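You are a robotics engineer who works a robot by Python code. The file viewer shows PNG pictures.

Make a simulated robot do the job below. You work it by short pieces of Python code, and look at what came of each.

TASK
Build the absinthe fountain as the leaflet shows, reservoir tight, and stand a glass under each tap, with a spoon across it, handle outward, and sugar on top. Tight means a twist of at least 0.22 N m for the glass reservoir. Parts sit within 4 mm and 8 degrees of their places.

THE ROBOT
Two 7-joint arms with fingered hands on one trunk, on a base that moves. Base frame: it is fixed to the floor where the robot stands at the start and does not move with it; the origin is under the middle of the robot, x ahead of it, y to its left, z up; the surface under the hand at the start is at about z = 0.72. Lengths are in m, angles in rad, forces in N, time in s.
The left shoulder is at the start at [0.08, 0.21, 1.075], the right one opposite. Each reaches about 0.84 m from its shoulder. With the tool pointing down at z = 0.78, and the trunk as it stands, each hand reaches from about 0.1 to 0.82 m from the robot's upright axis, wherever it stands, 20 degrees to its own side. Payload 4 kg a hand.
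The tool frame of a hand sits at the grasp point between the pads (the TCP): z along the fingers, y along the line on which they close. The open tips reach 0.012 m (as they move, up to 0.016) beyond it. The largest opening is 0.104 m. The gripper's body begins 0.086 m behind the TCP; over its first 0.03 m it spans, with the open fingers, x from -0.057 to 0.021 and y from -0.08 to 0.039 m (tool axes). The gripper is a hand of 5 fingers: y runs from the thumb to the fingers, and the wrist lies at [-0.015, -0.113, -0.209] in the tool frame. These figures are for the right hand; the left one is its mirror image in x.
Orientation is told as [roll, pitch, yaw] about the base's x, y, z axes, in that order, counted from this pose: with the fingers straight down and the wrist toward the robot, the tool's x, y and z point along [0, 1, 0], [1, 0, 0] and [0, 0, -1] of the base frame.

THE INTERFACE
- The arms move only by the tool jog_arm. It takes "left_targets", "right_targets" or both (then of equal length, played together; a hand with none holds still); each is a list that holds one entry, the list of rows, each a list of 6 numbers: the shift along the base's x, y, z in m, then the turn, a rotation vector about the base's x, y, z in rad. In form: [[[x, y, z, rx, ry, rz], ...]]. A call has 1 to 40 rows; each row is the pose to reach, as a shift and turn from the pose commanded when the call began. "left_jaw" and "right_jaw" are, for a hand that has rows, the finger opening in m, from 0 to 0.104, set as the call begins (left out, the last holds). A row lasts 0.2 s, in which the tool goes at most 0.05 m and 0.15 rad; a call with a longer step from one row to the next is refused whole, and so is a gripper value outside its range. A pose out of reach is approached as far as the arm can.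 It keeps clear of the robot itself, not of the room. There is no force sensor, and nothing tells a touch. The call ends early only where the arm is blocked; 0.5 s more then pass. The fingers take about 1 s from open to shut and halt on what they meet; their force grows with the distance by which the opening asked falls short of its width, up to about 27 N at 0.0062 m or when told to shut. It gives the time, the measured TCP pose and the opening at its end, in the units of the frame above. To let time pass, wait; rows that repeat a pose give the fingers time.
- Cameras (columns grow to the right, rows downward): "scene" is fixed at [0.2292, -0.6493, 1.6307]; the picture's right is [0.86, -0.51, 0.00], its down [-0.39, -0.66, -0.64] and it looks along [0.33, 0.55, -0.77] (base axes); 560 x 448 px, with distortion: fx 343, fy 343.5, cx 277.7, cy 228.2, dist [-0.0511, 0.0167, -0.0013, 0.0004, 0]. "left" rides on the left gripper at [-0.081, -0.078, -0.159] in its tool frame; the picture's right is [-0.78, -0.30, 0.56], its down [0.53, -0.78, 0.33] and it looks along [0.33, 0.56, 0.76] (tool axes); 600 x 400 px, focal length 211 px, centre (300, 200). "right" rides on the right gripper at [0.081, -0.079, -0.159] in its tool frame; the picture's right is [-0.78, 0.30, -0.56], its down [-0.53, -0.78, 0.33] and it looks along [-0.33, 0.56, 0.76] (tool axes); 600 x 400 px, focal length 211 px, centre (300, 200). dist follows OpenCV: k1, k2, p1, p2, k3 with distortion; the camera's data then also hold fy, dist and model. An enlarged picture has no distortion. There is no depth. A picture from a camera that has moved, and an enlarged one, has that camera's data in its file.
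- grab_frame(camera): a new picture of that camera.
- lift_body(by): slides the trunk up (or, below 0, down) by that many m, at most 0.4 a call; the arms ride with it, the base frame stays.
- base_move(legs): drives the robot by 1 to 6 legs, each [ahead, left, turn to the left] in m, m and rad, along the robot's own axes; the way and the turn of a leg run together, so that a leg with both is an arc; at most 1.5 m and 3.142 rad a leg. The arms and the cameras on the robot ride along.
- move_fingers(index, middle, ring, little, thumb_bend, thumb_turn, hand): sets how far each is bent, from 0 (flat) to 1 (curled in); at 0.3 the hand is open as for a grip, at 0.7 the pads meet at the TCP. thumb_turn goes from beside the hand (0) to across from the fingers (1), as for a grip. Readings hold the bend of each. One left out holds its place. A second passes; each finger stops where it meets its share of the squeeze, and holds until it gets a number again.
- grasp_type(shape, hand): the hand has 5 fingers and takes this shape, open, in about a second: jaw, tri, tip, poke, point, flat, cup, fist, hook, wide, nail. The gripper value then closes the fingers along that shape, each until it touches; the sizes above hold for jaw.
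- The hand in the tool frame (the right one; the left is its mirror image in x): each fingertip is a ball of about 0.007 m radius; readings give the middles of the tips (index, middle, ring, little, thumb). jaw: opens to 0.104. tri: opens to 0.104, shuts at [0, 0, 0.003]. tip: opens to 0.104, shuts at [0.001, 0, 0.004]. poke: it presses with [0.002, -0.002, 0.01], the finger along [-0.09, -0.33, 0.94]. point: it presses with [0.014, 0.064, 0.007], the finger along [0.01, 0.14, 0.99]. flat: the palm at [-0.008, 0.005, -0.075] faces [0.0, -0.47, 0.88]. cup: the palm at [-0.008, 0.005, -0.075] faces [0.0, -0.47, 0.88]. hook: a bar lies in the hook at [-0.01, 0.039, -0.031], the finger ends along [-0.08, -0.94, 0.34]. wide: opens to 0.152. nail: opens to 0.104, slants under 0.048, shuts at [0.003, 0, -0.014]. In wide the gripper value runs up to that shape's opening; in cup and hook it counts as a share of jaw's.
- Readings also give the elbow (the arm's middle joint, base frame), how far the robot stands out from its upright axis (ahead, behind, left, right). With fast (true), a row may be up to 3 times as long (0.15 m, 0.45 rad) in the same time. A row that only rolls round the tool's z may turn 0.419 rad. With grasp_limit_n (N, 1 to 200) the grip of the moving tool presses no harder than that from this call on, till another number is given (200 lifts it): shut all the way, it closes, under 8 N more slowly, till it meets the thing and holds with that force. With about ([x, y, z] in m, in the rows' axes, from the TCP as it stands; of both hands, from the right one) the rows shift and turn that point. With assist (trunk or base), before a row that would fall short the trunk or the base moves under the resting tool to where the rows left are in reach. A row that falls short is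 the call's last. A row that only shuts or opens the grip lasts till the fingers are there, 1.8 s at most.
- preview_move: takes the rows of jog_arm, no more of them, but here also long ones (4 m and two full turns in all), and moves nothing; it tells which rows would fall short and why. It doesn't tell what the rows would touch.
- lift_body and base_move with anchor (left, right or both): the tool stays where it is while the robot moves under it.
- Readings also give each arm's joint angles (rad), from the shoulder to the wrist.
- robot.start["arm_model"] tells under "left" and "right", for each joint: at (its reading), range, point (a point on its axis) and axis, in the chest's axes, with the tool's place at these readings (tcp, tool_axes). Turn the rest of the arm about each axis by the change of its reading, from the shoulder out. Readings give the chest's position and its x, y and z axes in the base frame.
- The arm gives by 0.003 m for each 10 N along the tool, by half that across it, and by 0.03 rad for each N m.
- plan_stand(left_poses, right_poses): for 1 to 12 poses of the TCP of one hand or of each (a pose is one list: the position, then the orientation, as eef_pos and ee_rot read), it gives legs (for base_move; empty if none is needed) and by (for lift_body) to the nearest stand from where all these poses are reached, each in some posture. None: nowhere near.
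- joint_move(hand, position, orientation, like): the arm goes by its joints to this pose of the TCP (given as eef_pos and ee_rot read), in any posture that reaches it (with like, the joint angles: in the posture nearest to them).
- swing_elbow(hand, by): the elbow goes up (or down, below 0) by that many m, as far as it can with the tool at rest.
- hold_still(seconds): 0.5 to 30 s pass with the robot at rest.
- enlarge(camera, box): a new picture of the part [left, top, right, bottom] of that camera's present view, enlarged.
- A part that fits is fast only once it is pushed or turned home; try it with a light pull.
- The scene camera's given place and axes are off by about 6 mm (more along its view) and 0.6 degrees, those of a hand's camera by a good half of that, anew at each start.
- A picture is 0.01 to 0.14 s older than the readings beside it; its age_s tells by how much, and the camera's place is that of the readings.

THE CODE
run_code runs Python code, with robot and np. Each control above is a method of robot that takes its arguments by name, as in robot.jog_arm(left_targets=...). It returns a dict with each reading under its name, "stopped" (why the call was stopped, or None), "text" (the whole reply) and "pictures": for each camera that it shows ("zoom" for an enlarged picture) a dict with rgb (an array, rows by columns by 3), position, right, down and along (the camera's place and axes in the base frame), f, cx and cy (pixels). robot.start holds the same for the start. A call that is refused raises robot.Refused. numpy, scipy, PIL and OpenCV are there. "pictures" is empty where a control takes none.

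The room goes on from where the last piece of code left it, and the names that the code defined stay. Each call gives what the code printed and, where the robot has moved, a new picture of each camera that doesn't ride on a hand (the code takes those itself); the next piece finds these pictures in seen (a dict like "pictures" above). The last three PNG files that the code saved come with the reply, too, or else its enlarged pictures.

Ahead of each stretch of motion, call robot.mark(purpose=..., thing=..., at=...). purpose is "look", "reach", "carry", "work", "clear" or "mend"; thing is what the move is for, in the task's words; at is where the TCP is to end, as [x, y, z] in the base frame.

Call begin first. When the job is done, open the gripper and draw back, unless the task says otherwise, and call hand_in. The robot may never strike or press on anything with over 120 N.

Request:
begin()

```text
The code runs in /workdir/runs/start0.
t: 0.0
left_eef_pos: [0.4024, 0.3324, 1.0376]
left_ee_rot: [-0.003, 0.003, 0.0]
left_width: 0.1039
left_shape: jaw
left_bend: [0.3, 0.3, 0.3, 0.3, 0.3, 0.97]
left_fingertips: [[-0.006, 0.0579, 0.0036], [0.0114, 0.0587, 0.0036], [0.0288, 0.0597, 0.0006], [0.044, 0.057, -0.0194], [-0.0009, -0.0592, 0.0016]]
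left_joint angles: [1.178, 1.384, -0.588, 1.957, 1.312, -2.012, 0.466]
left_elbow: [0.184, 0.4825, 1.0043]
right_eef_pos: [0.4228, -0.0727, 0.9431]
right_ee_rot: [-0.003, 0.003, 0.001]
right_width: 0.1035
right_shape: jaw
right_bend: [0.3, 0.3, 0.3, 0.3, 0.3, 0.97]
right_fingertips: [[0.0061, 0.0584, 0.0038], [-0.0111, 0.059, 0.0033], [-0.0284, 0.0585, 0.0006], [-0.0431, 0.0564, -0.0185], [0.0, -0.0593, 0.0025]]
right_joint angles: [-1.042, 0.965, 0.62, 2.087, -0.892, -2.012, -0.288]
right_elbow: [0.1896, 0.0022, 0.8928]
trunk travel left (down, up): [-0.45, 0.39]
robot x, y, heading: [-0.0028, 0.0015, -0.003]
stands out: [0.497, 0.27, 0.559, 0.299]
chest position: [0.0029, 0.0024, 1.0753]
chest axes: [[1.0, 0.0, -0.002], [0.0, 1.0, -0.0015], [0.002, 0.0015, 1.0]]
at 0 s; pictures: scene
```

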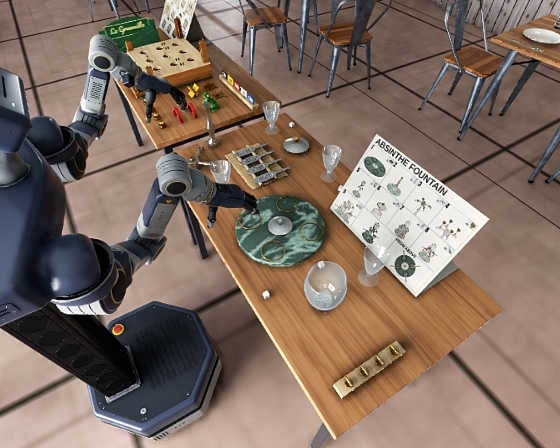

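```python
from PIL import Image
import cv2, os
def save(p,name,scale=1):
    im=Image.fromarray(p['rgb'] if isinstance(p,dict) else p)
    if scale!=1: im=im.resize((int(im.width*scale),int(im.height*scale)),Image.LANCZOS)
    im.save(name)
r=robot.enlarge(camera='scene',box=[325,125,495,305])
print(r['text']); z=r['pictures']['zoom']; print({k:v for k,v in z.items() if k!='rgb'}, z['rgb'].shape)
save(z,'a.png')
r=robot.enlarge(camera='scene',box=[180,90,350,230]);save(r['pictures']['zoom'],'b.png')
r=robot.enlarge(camera='scene',box=[220,190,430,410]);save(r['pictures']['zoom'],'c.png')
print(robot.start.keys())
print(robot.start['arm_model'])
```

```text
2.43 times; it has an f, cx and cy of its own
{'position': array([ 0.2292, -0.6493,  1.6307]), 'right': array([ 0.8613, -0.5082,  0.    ]), 'down': array([-0.3901, -0.6611, -0.6409]), 'along': array([ 0.3257,  0.552 , -0.7676]), 'f': 833.1, 'cx': -46.9, 'cy': 254.8, 'age_s': 0.041} (445, 560, 3)
dict_keys(['stopped', 'text', 't', 'left_eef_pos', 'left_ee_rot', 'left_width', 'left_shape', 'left_bend', 'left_fingertips', 'left_joint angles', 'left_elbow', 'right_eef_pos', 'right_ee_rot', 'right_width', 'right_shape', 'right_bend', 'right_fingertips', 'right_joint angles', 'right_elbow', 'trunk travel left (down, up)', 'robot x, y, heading', 'stands out', 'chest position', 'chest axes', 'pictures', 'arm_model'])
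{'left': {'at': [1.17757, 1.38405, -0.58748, 1.95617, 1.31214, -2.01236, 0.4653], 'range': [[-1.8675, 1.8675], [-1.15192, 2.16421], [-2.56563, 2.56563], [0.03491, 2.56563], [-2.86234, 2.86234], [-2.00713, 2.00713], [-3.00197, 3.00197]], 'point': [[0.0777, 0.2083, 0.0706], [0.0778, 0.2084, 0.0006], [0.1117, 0.2901, -0.0159], [0.1795, 0.4822, -0.0709], [0.2053, 0.4268, 0.0059], [0.2841, 0.3438, 0.1747], [0.3263, 0.3438, 0.1189]], 'axis': [[-0.002, -0.0015, 1.0], [0.9237, -0.3831, 0.0013], [-0.3768, -0.9079, 0.1835], [0.7305, -0.4131, -0.5439], [-0.3861, 0.407, -0.8278], [-0.3577, -0.8932, -0.2724], [-0.6037, -0.0013, 0.7972]], 'slides': [False, False, False, False, False, False, False], 'tcp': [0.398, 0.3291, -0.0343], 'tool_axes': [[0.0, 1.0, 0.0017], [1.0, 0.0, 0.0024], [0.0024, 0.0017, -1.0]]}, 'right': {'at': [-1.04144, 0.96499, 0.61907, 2.08689, -0.89117, -2.01236, -0.28746], 'range': [[-1.8675, 1.8675], [-1.15192, 2.16421], [-2.56563, 2.56563], [0.03491, 2.56563], [-2.86234, 2.86234], [-2.00713, 2.00713], [-3.00197, 3.00197]], 'point': [[0.0777, -0.2117, 0.0699], [0.0778, -0.2116, -0.0001], [0.1153, -0.1477, -0.0511], [0.1881, -0.0007, -0.1838], [0.2151, -0.0388, -0.0976], [0.3034, -0.0915, 0.0786], [0.3457, -0.0914, 0.0229]], 'axis': [[0.002, 0.0015, -1.0], [0.8631, -0.505, 0.001], [0.4163, 0.7104, -0.5675], [0.537, -0.6958, -0.4769], [0.4327, -0.2581, 0.8638], [-0.2258, -0.9586, -0.1733], [0.6041, 0.0018, -0.7969]], 'slides': [False, False, False, False, False, False, False], 'tcp': [0.4175, -0.076, -0.1302], 'tool_axes': [[-0.0002, 1.0, 0.0021], [1.0, 0.0002, 0.0029], [0.0029, 0.0021, -1.0]]}}
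at 0 s; pictures: a.png, b.png, c.png
```

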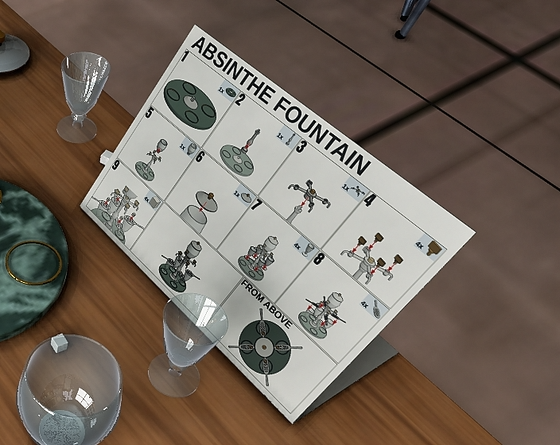

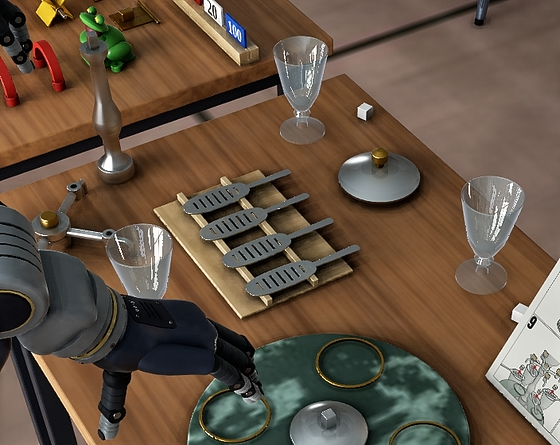

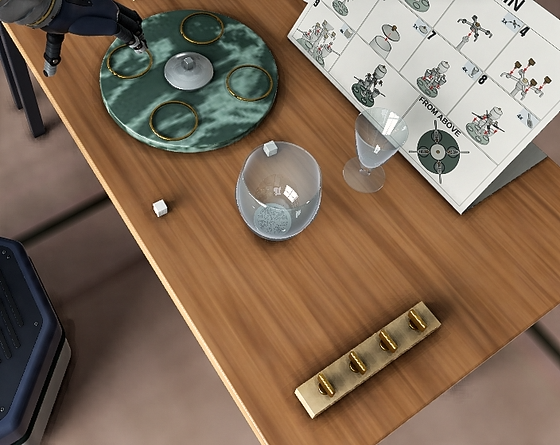

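```python
def zoom(cam,box,name=None,scale=1):
    r=robot.enlarge(camera=cam,box=[int(b) for b in box]); z=r['pictures']['zoom']
    if name: save(z,name,scale)
    return z
zoom('scene',[350,145,430,209],'a.png',2)
zoom('scene',[395,172,475,236],'b.png',2)
zoom('scene',[328,180,408,244],'c.png',2)
```

```text
at 0 s; pictures: a.png, b.png, c.png
```

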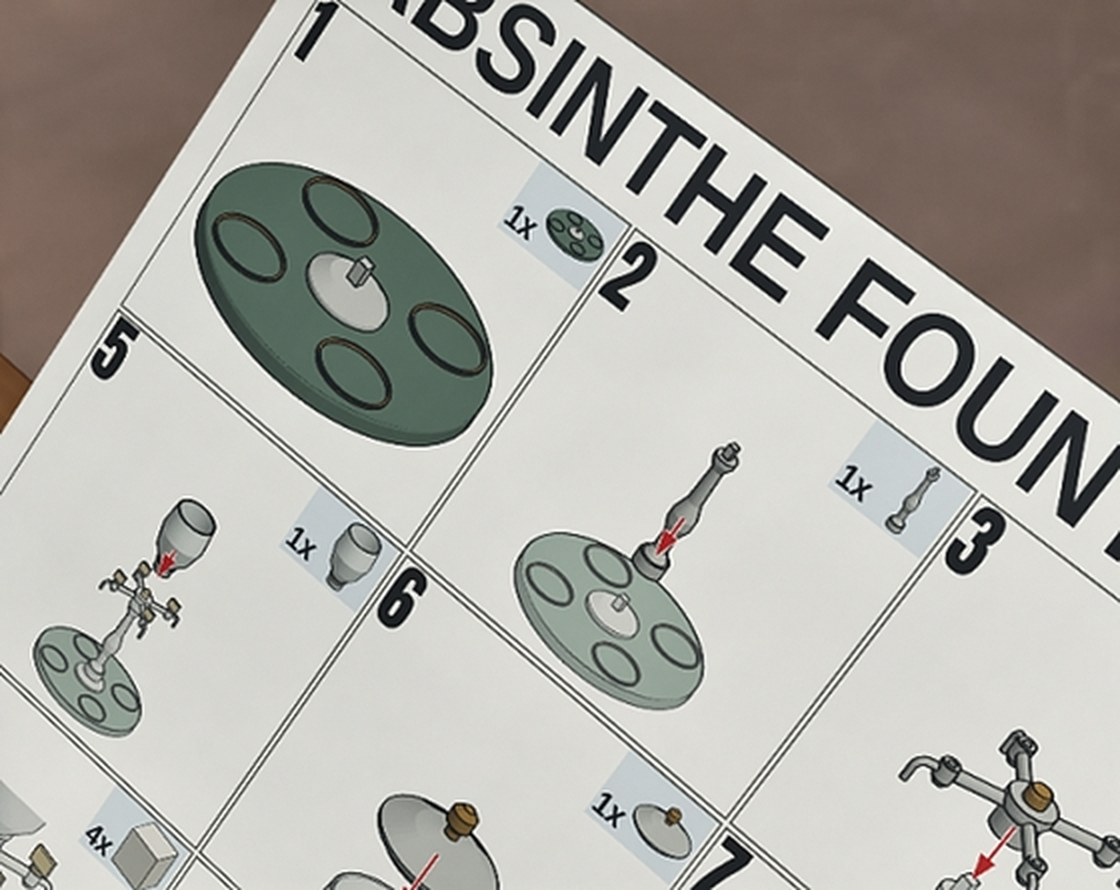

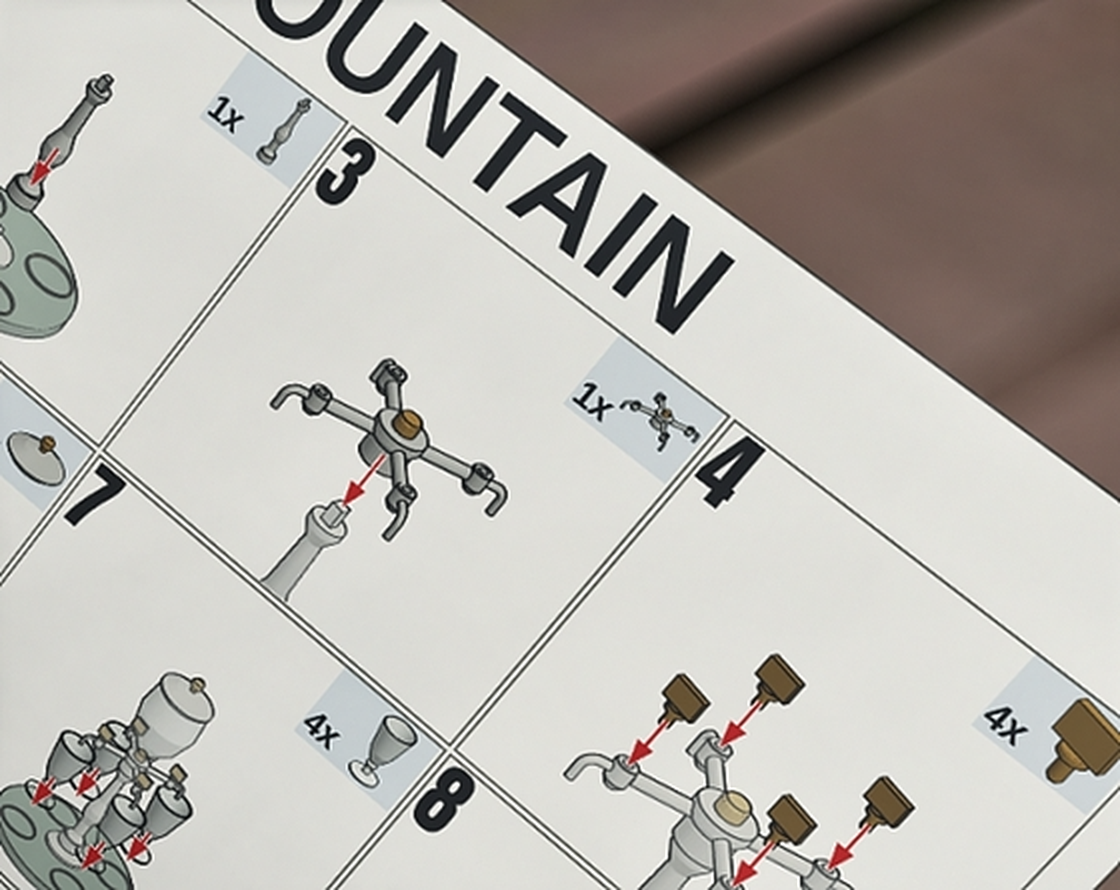

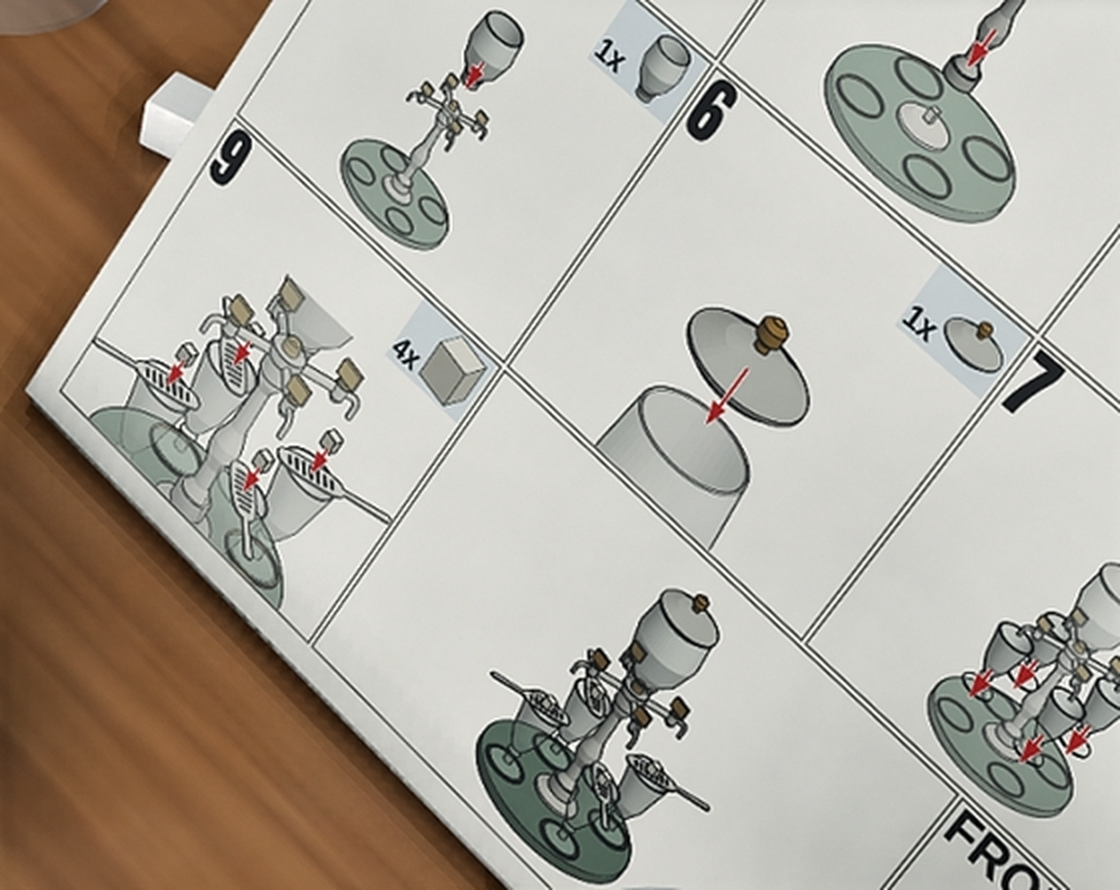

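```python
zoom('scene',[375,222,465,294],'a.png',2)
L=robot.grab_frame(camera='left')['pictures']['left'];R=robot.grab_frame(camera='right')['pictures']['right']
save(L,'b.png',2);save(R,'c.png',2)
print({k:v for k,v in L.items() if k!='rgb'});print({k:v for k,v in R.items() if k!='rgb'})
print({k:v for k,v in robot.start['pictures']['scene'].items() if k!='rgb'})
```

```text
{'position': array([0.3224, 0.2515, 1.1973]), 'right': array([-0.2978, -0.7767, -0.5551]), 'down': array([-0.7775,  0.5348, -0.3312]), 'along': array([ 0.554 ,  0.3329, -0.763 ]), 'f': 211.3, 'cx': 300.0, 'cy': 200.0, 'age_s': 0.025}
{'position': array([0.3437, 0.0091, 1.1018]), 'right': array([ 0.2967, -0.7758,  0.5568]), 'down': array([-0.777 , -0.5352, -0.3317]), 'along': array([ 0.5553, -0.3342, -0.7616]), 'f': 211.3, 'cx': 300.0, 'cy': 200.0, 'age_s': 0.032}
{'position': array([ 0.2292, -0.6493,  1.6307]), 'right': array([ 0.8613, -0.5082,  0.    ]), 'down': array([-0.3901, -0.6611, -0.6409]), 'along': array([ 0.3257,  0.552 , -0.7676]), 'f': 343.0, 'cx': 277.7, 'cy': 228.2, 'fy': 343.5, 'dist': array([-0.0511,  0.0167, -0.0013,  0.0004,  0.    ]), 'model': 'radial', 'age_s': 0.041}
at 0 s; pictures: a.png, b.png, c.png
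```

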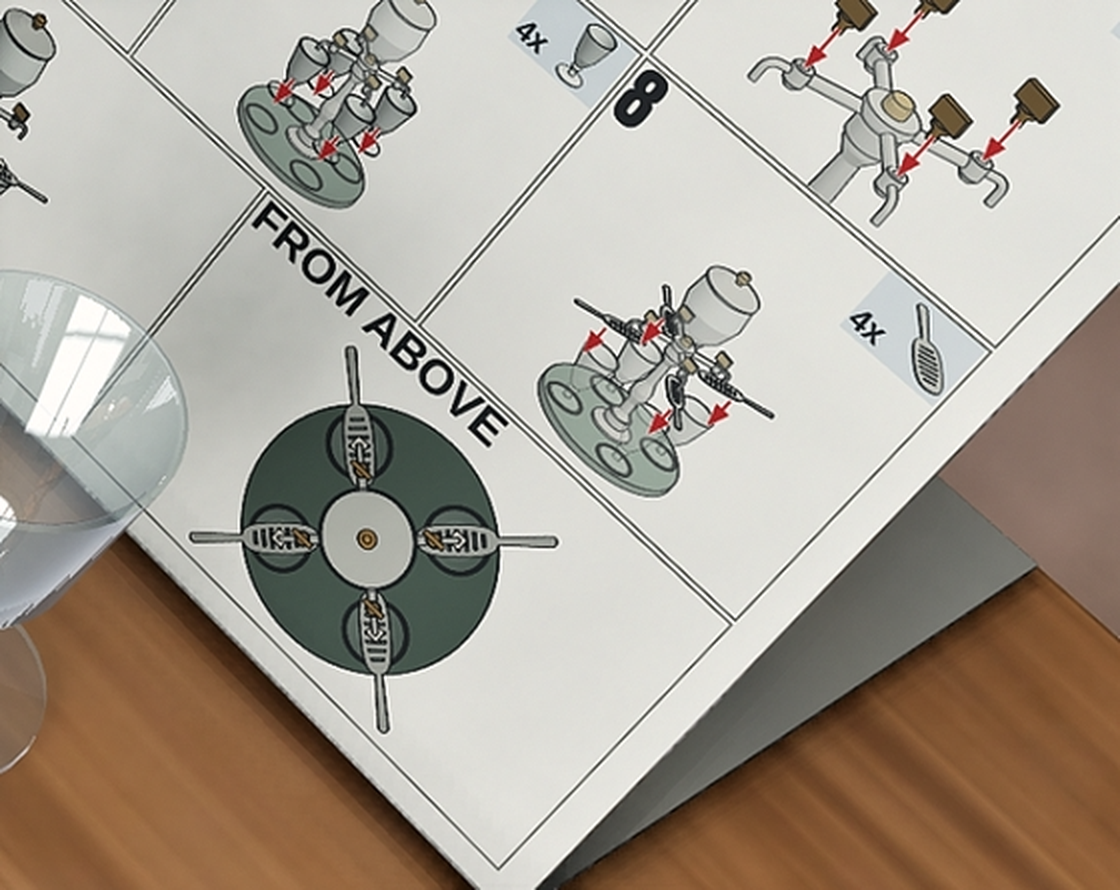

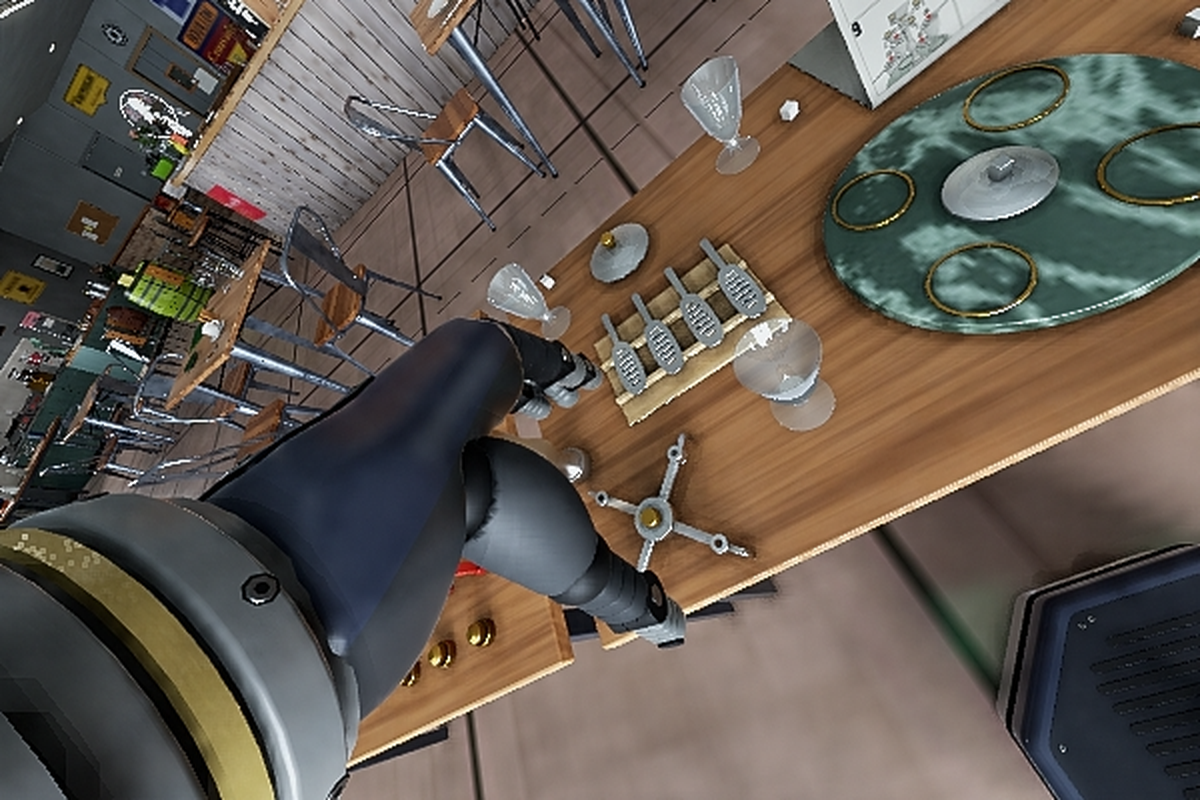

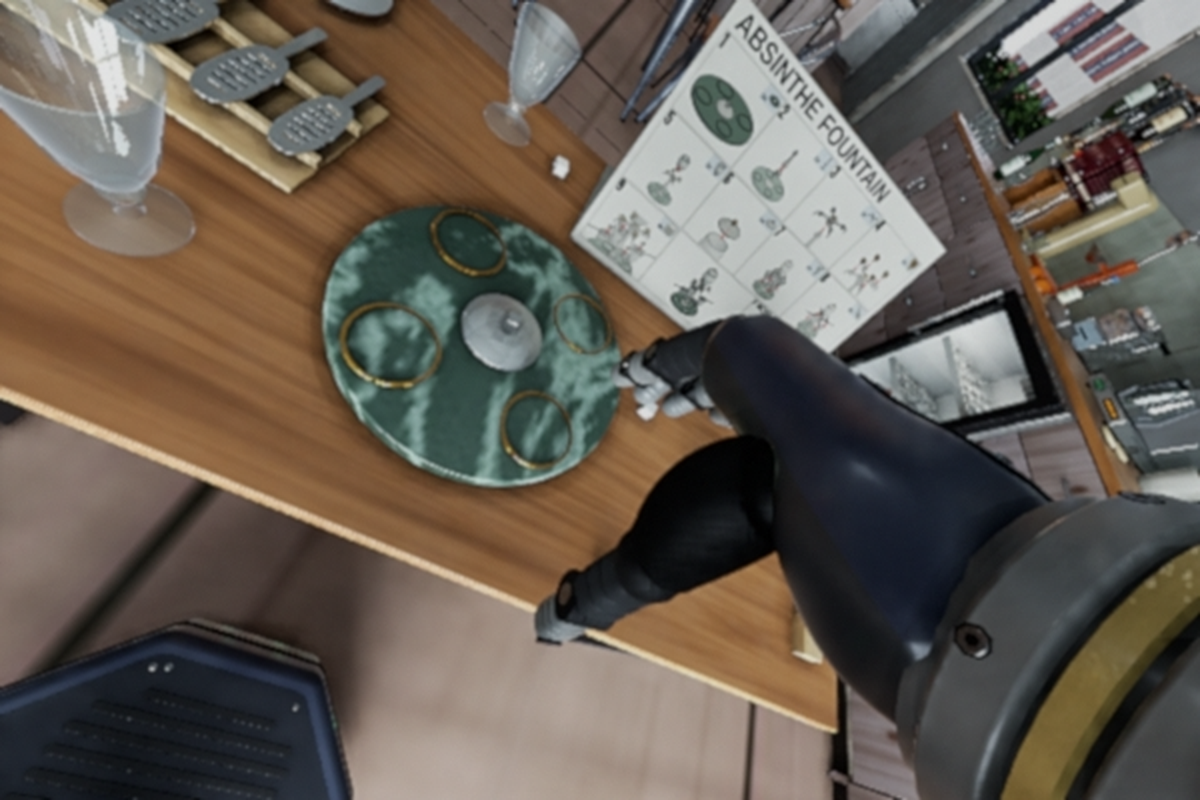

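```python
z=zoom('scene',[385,245,430,283],'a.png',2); print(z['f'],z['rgb'].shape)
z=zoom('scene',[420,186,475,230],'b.png',2)
z=zoom('scene',[355,205,400,245],'c.png',2)
```

```text
3971.2 (445, 560, 3)
at 0 s; pictures: a.png, b.png, c.png
```

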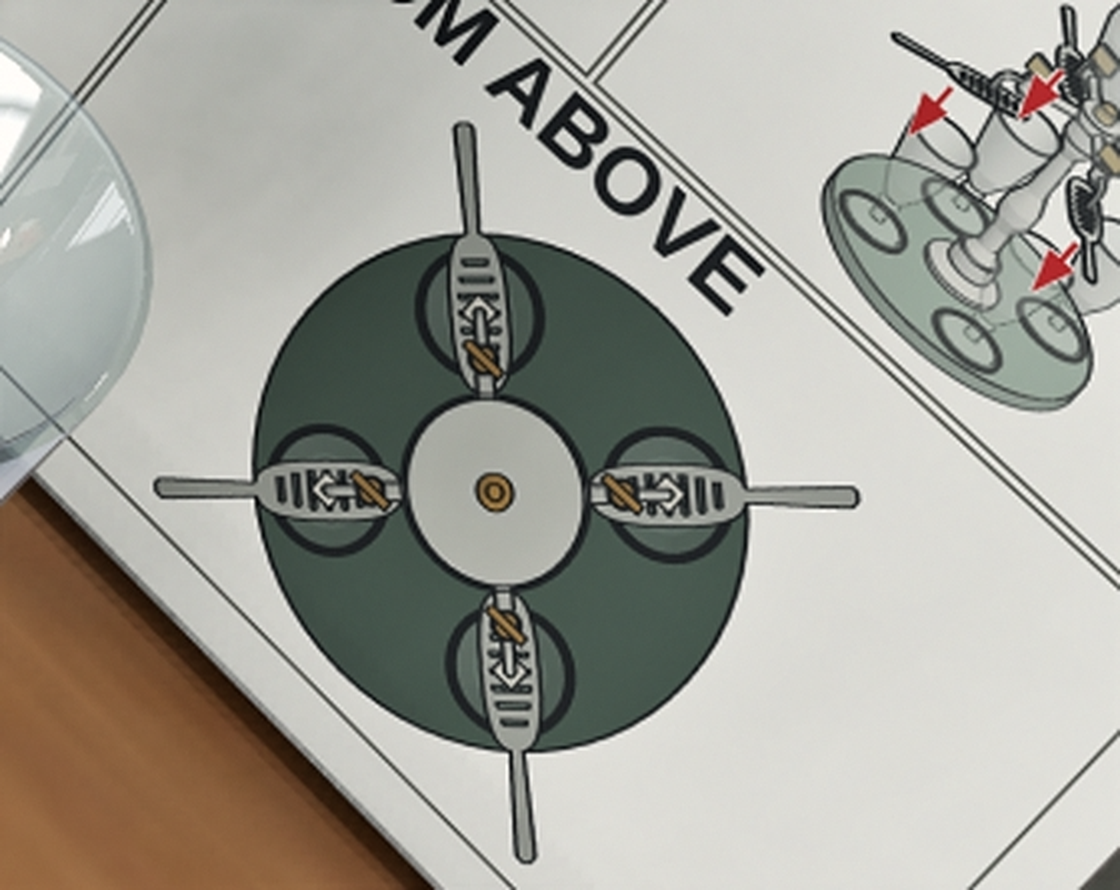

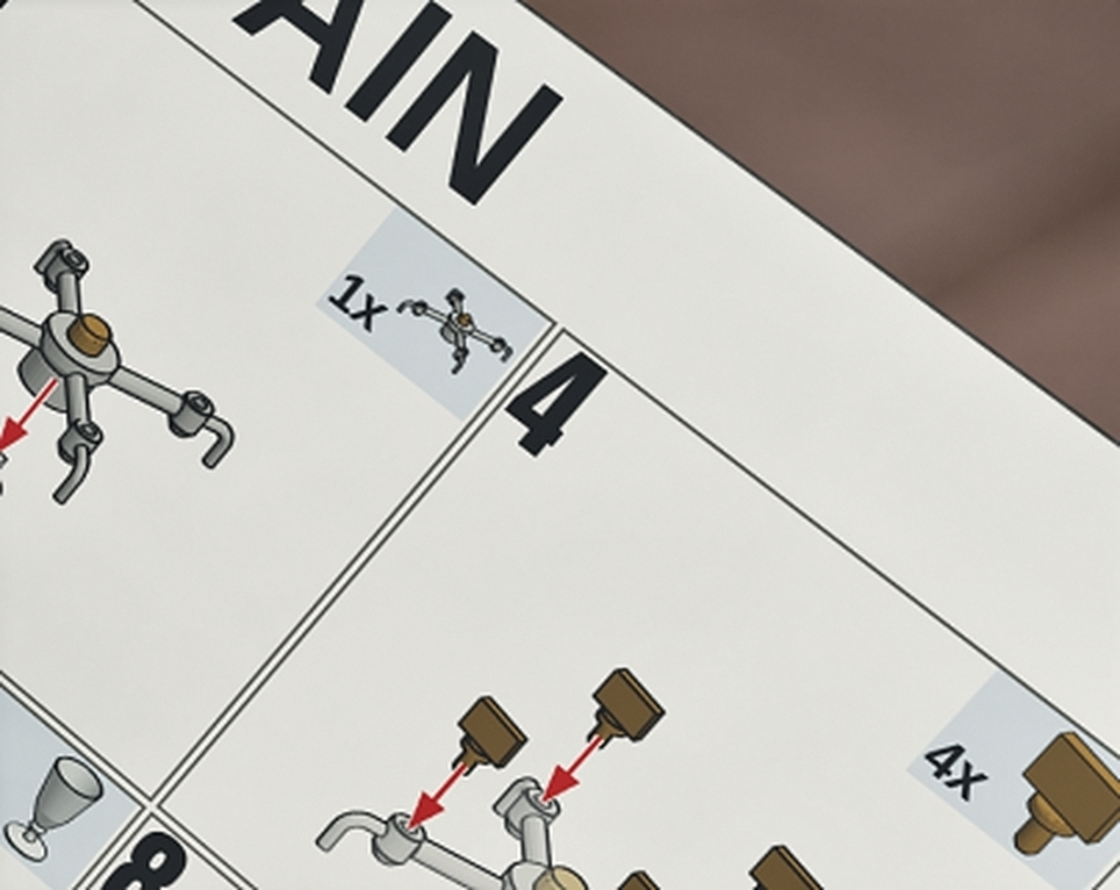

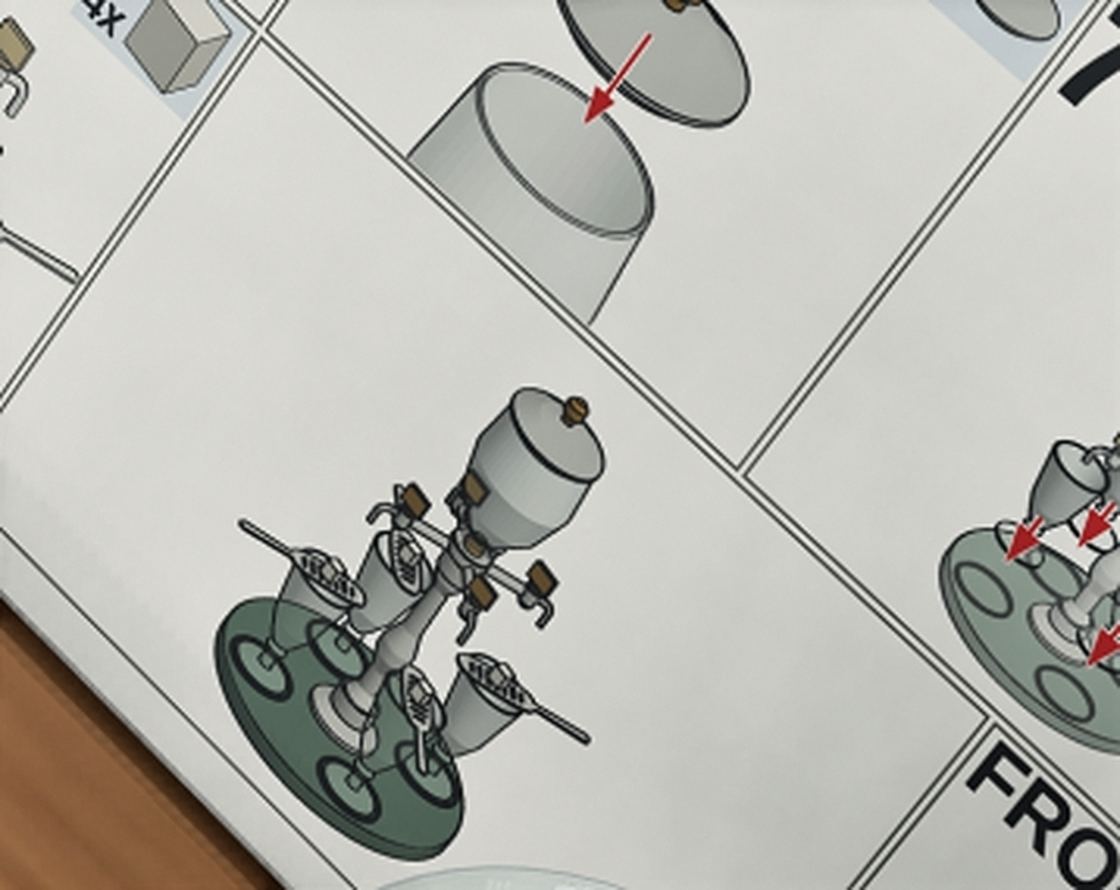

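```python
z=zoom('scene',[232,190,332,270],'a.png',2)
z=zoom('scene',[165,92,265,192],'b.png',2)
z=zoom('scene',[325,330,415,402],'c.png',2)
```

```text
at 0 s; pictures: a.png, b.png, c.png
```

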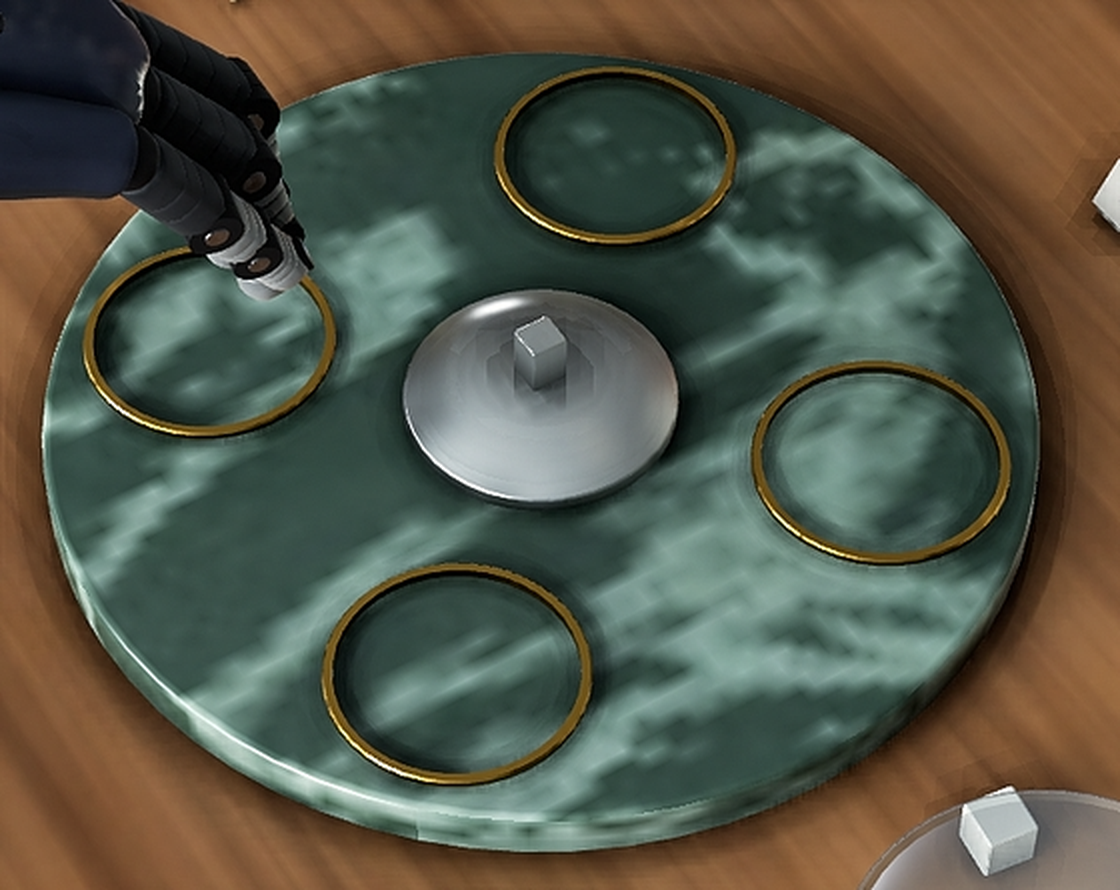

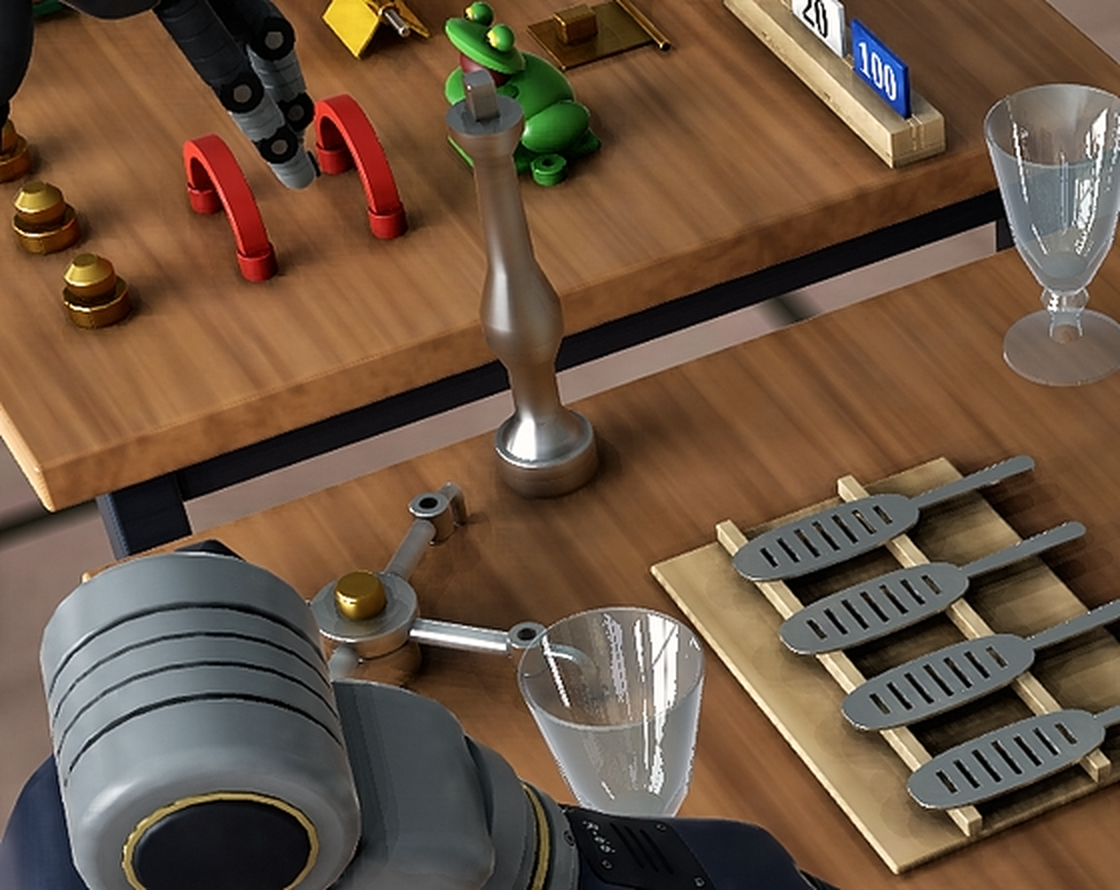

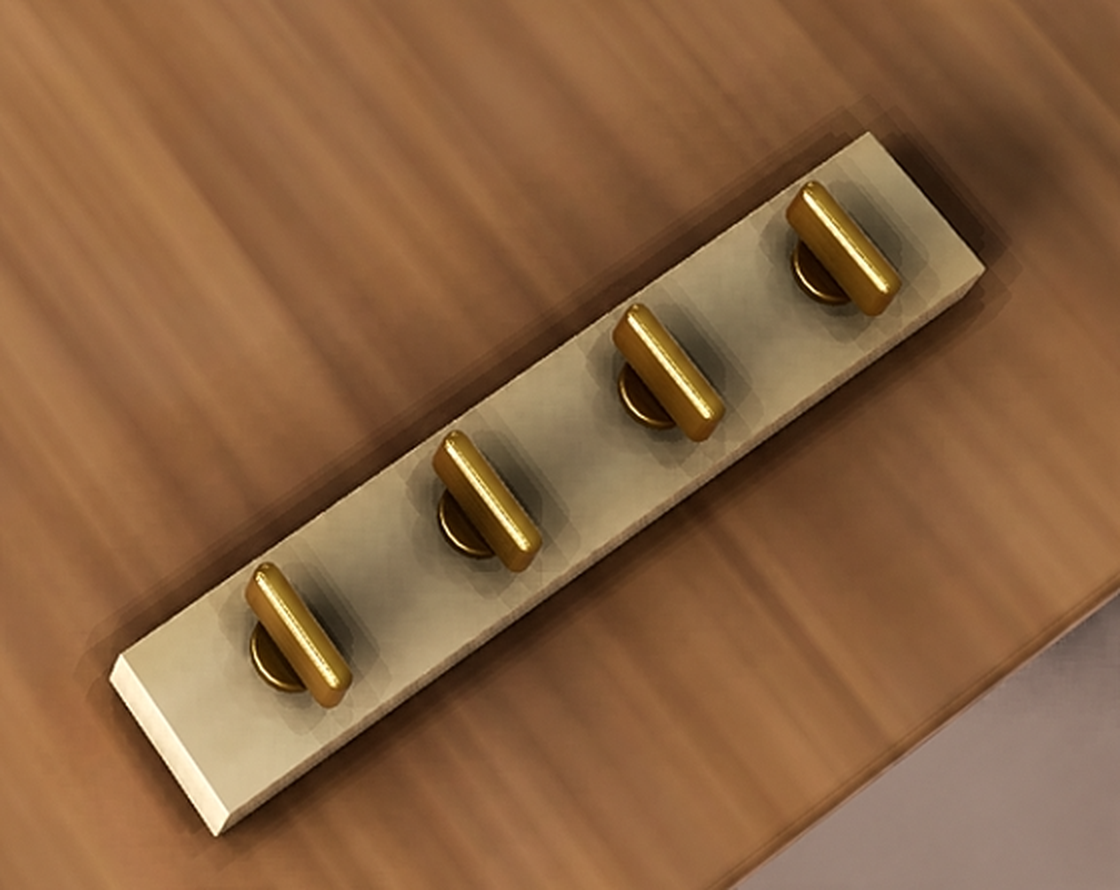

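```python
z=zoom('scene',[296,238,396,318],'a.png',2)
z=zoom('left',[280,200,390,300],'b.png',2)
z=zoom('left',[280,100,430,220],'c.png',2)
```

```text
at 0 s; pictures: a.png, b.png, c.png
```

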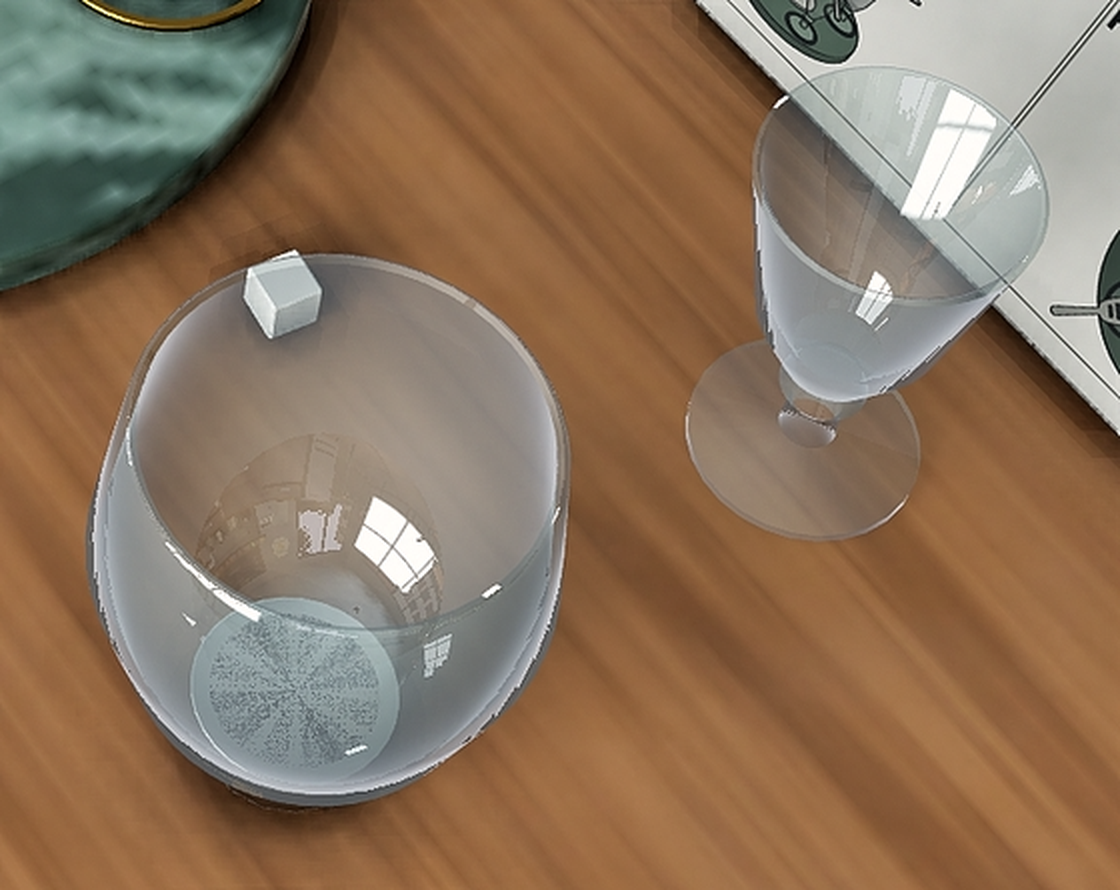

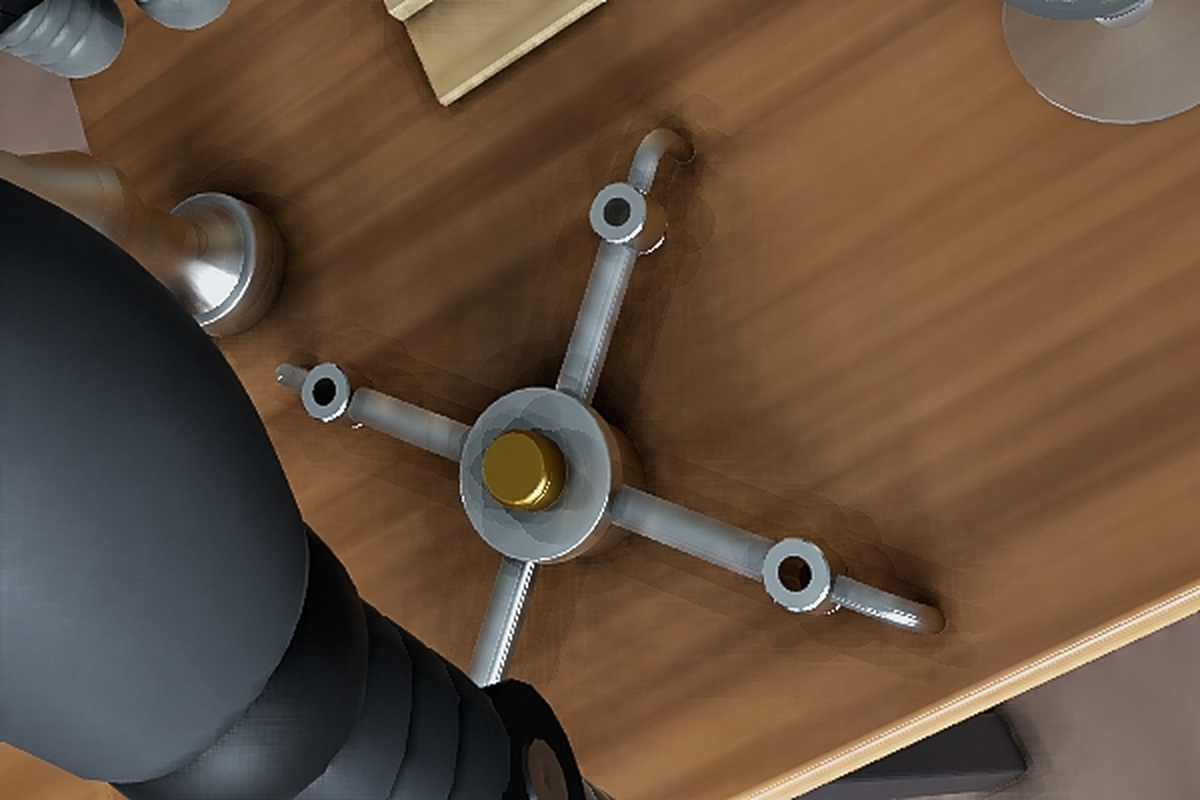

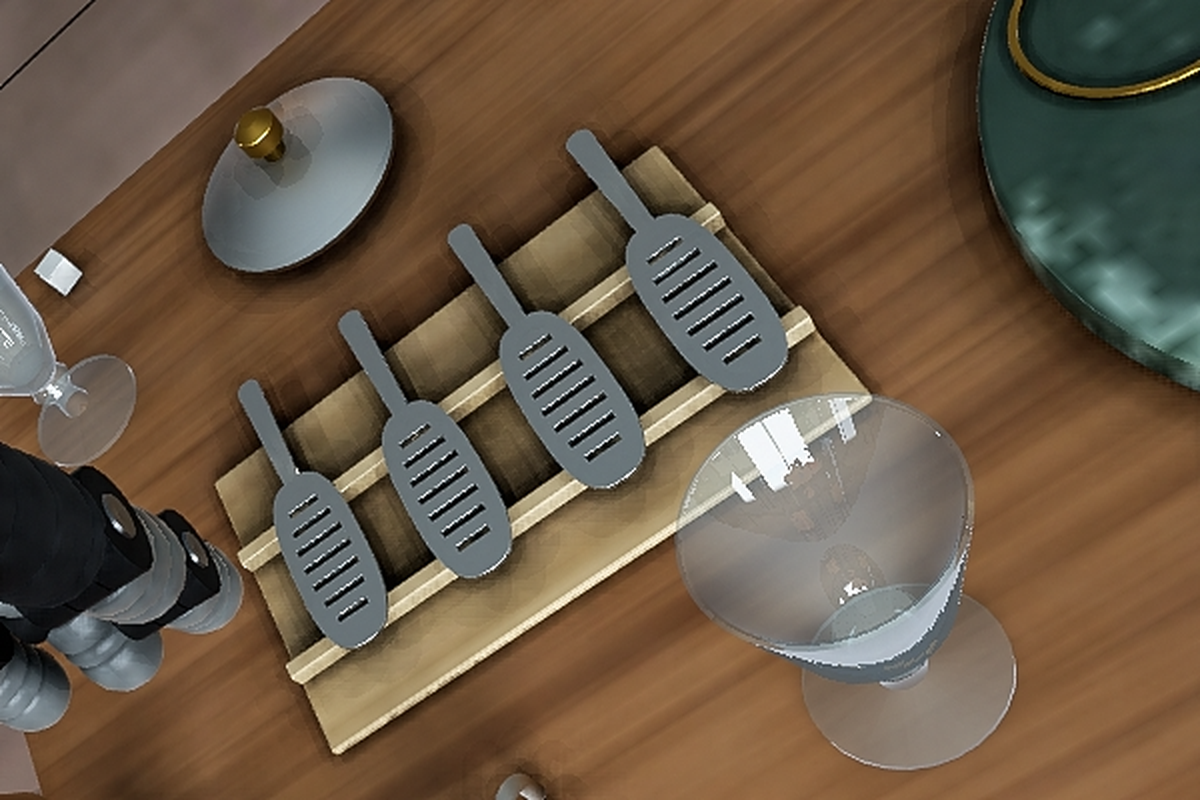

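```python
from scipy.spatial.transform import Rotation as Rot
from scipy.optimize import least_squares
from PIL import ImageDraw
np.set_printoptions(precision=4,suppress=True,linewidth=150)
def Rc(p): 
    M=np.array([p['right'],p['down'],p['along']]).T
    u,s,vt=np.linalg.svd(M); return u@vt
def ray(p,u,v):
    if 'dist' in p:
        K=np.array([[p['f'],0,p['cx']],[0,p['fy'],p['cy']],[0,0,1]])
        x,y=cv2.undistortPoints(np.array([[[u,v]]],float),K,np.array(p['dist']))[0,0]
    else: x,y=(u-p['cx'])/p['f'],(v-p['cy'])/p['f']
    d=Rc(p)@np.array([x,y,1.]); return np.array(p['position']),d/np.linalg.norm(d)
def proj(p,X):
    X=np.atleast_2d(X); c=(X-p['position'])@Rc(p)
    if 'dist' in p:
        K=np.array([[p['f'],0,p['cx']],[0,p['fy'],p['cy']],[0,0,1]])
        return cv2.projectPoints(c,np.zeros(3),np.zeros(3),K,np.array(p['dist']))[0][:,0]
    return np.c_[p['cx']+p['f']*c[:,0]/c[:,2],p['cy']+p['f']*c[:,1]/c[:,2]]
def onz(p,u,v,z):
    o,d=ray(p,u,v); return o+d*(z-o[2])/d[2]
def tri(obs):
    A=np.zeros((3,3));b=np.zeros(3);rs=[]
    for p,u,v in obs:
        o,d=ray(p,u,v);M=np.eye(3)-np.outer(d,d);A+=M;b+=M@o;rs.append((o,M))
    X=np.linalg.solve(A,b); return X,[round(float(np.linalg.norm(M@(X-o))),4) for o,M in rs]
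S0=robot.start['pictures']['scene']
for n,(u,v,z) in dict(base=(280,226,.74),col=(213,142,.72),man=(194,161,.76),g1=(272,131,.72),g2=(328,178,.72),g3=(368,280,.72),lid=(296,146,.725),res=(322,299,.72),s1=(266,294,.728),s2=(321,265,.728),s3=(291,124,.728),s4=(340,188,.728),k1=(349,381,.76),k4=(393,350,.76),tc1=(335,439,.72),tc2=(502,311,.72),tc3=(285,113,.72),tc4=(160,158,.72),leaf1=(330,210,.72),leaf2=(416,297,.72),leaft1=(378,134,.95),leaft2=(489,219,.95)).items():
    print(n,onz(S0,u,v,z))
print('g4',onz(L,402,201,.72))
print(tri([(S0,280,221),(L,500.5,82),(R,256,160)]))
print(tri([(S0,330,210),(L,437,54),(R,285,118)]))
print(tri([(S0,378,134),(R,372,-2)]),tri([(S0,489,219),(R,472.5,125.5)]))
```

```text
base [ 0.6188 -0.0044  0.74  ]
col [0.621 0.575 0.72 ]
man [0.4885 0.4449 0.76  ]
g1 [0.8854 0.5139 0.72  ]
g2 [0.9175 0.1266 0.72  ]
g3 [ 0.7498 -0.3151  0.72  ]
lid [0.9156 0.3588 0.725 ]
res [ 0.5899 -0.2959  0.72  ]
s1 [ 0.4535 -0.201   0.728 ]
s2 [ 0.653  -0.1995  0.728 ]
s3 [0.9828 0.5072 0.728 ]
s4 [0.9176 0.0507 0.728 ]
k1 [ 0.502  -0.5282  0.76  ]
k4 [ 0.6467 -0.5258  0.76  ]
tc1 [ 0.4067 -0.6095  0.72  ]
tc2 [ 1.0208 -0.6011  0.72  ]
tc3 [1.014  0.6114 0.72  ]
tc4 [0.384 0.588 0.72 ]
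leaf1 [ 0.8223 -0.0169  0.72  ]
leaf2 [ 0.8354 -0.4351  0.72  ]
leaft1 [1.0207 0.0245 0.95  ]
leaft2 [ 1.0235 -0.4214  0.95  ]
g4 [0.5104 0.2333 0.72  ]
(array([ 0.602 , -0.0183,  0.7764]), [0.0111, 0.0091, 0.0022])
(array([ 0.8034, -0.0309,  0.7318]), [0.0096, 0.0099, 0.0007])
(array([ 0.964 , -0.0261,  0.9934]), [0.0056, 0.0056]) (array([ 0.9655, -0.4395,  0.9949]), [0.0042, 0.0042])
at 0 s; pictures: none, as the robot has not moved
```

```python
import time
V={}   # stored views
def mosaic(cam,box,k=5):
    """undistorted pinhole mosaic at k times over box (native px)"""
    W,H=(560,448) if cam=='scene' else (600,400)
    tw,th=W/k,H/k
    l,t,r,b=box
    nx=max(1,int(np.ceil((r-l)/(tw*0.9))));ny=max(1,int(np.ceil((b-t)/(th*0.9))))
    xs=np.linspace(l,max(l,r-tw),nx) if nx>1 else [(l+r-tw)/2]; ys=np.linspace(t,max(t,b-th),ny) if ny>1 else [(t+b-th)/2]
    tiles=[]
    for y in ys:
        for x in xs:
            x=min(max(x,0),W-tw);y=min(max(y,0),H-th)
            tiles.append(zoom(cam,[x,y,min(W,int(x)+round(tw)),min(H,int(y)+round(th))]))
    f=tiles[0]['f']
    lo=np.min([[-z['cx']/z['f'],-z['cy']/z['f']] for z in tiles],0); hi=np.max([[(z['rgb'].shape[1]-1-z['cx'])/z['f'],(z['rgb'].shape[0]-1-z['cy'])/z['f']] for z in tiles],0)
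    cx,cy=-lo*f; w,h=((hi-lo)*f+1).astype(int)
    out=np.zeros((h,w,3),np.uint8)
    for z in tiles:
        s=f/z['f'];M=np.array([[s,0,cx-s*z['cx']],[0,s,cy-s*z['cy']]])
        im=cv2.warpAffine(z['rgb'],M,(w,h),flags=cv2.INTER_CUBIC)
        m=np.zeros(z['rgb'].shape[:2],np.uint8);m[2:-2,2:-2]=1
        m=cv2.warpAffine(m,M,(w,h),flags=cv2.INTER_NEAREST)>0
        out[m]=im[m]
    p={k_:tiles[0][k_] for k_ in ('position','right','down','along')}; p.update(rgb=out,f=f,cx=cx,cy=cy,cam=cam)
    return p
t0=time.time()
V['S0']=mosaic('scene',[150,90,510,448],5); print(time.time()-t0,V['S0']['rgb'].shape,V['S0']['f'])
V['L0']=mosaic('left',[200,0,600,340],4); print(time.time()-t0,V['L0']['rgb'].shape)
V['R0']=mosaic('right',[0,0,480,380],4); print(time.time()-t0,V['R0']['rgb'].shape)
save(V['S0'],'a.png');save(V['L0'],'b.png');save(V['R0'],'c.png')
r=robot.grab_frame(camera='left'); print(r.keys()); print(r['text'])
print(repr(robot.start['left_eef_pos']),repr(robot.start['left_ee_rot']))
```

```text
19.252591371536255 (1794, 1822, 3) 1668.4
30.074105262756348 (1360, 1600, 3)
48.40946125984192 (1520, 1920, 3)
dict_keys(['stopped', 'text', 'taken', 'pictures'])
taken
[0.4024, 0.3324, 1.0376] [-0.003, 0.003, 0.0]
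at 0 s; pictures: a.png, b.png, c.png
```

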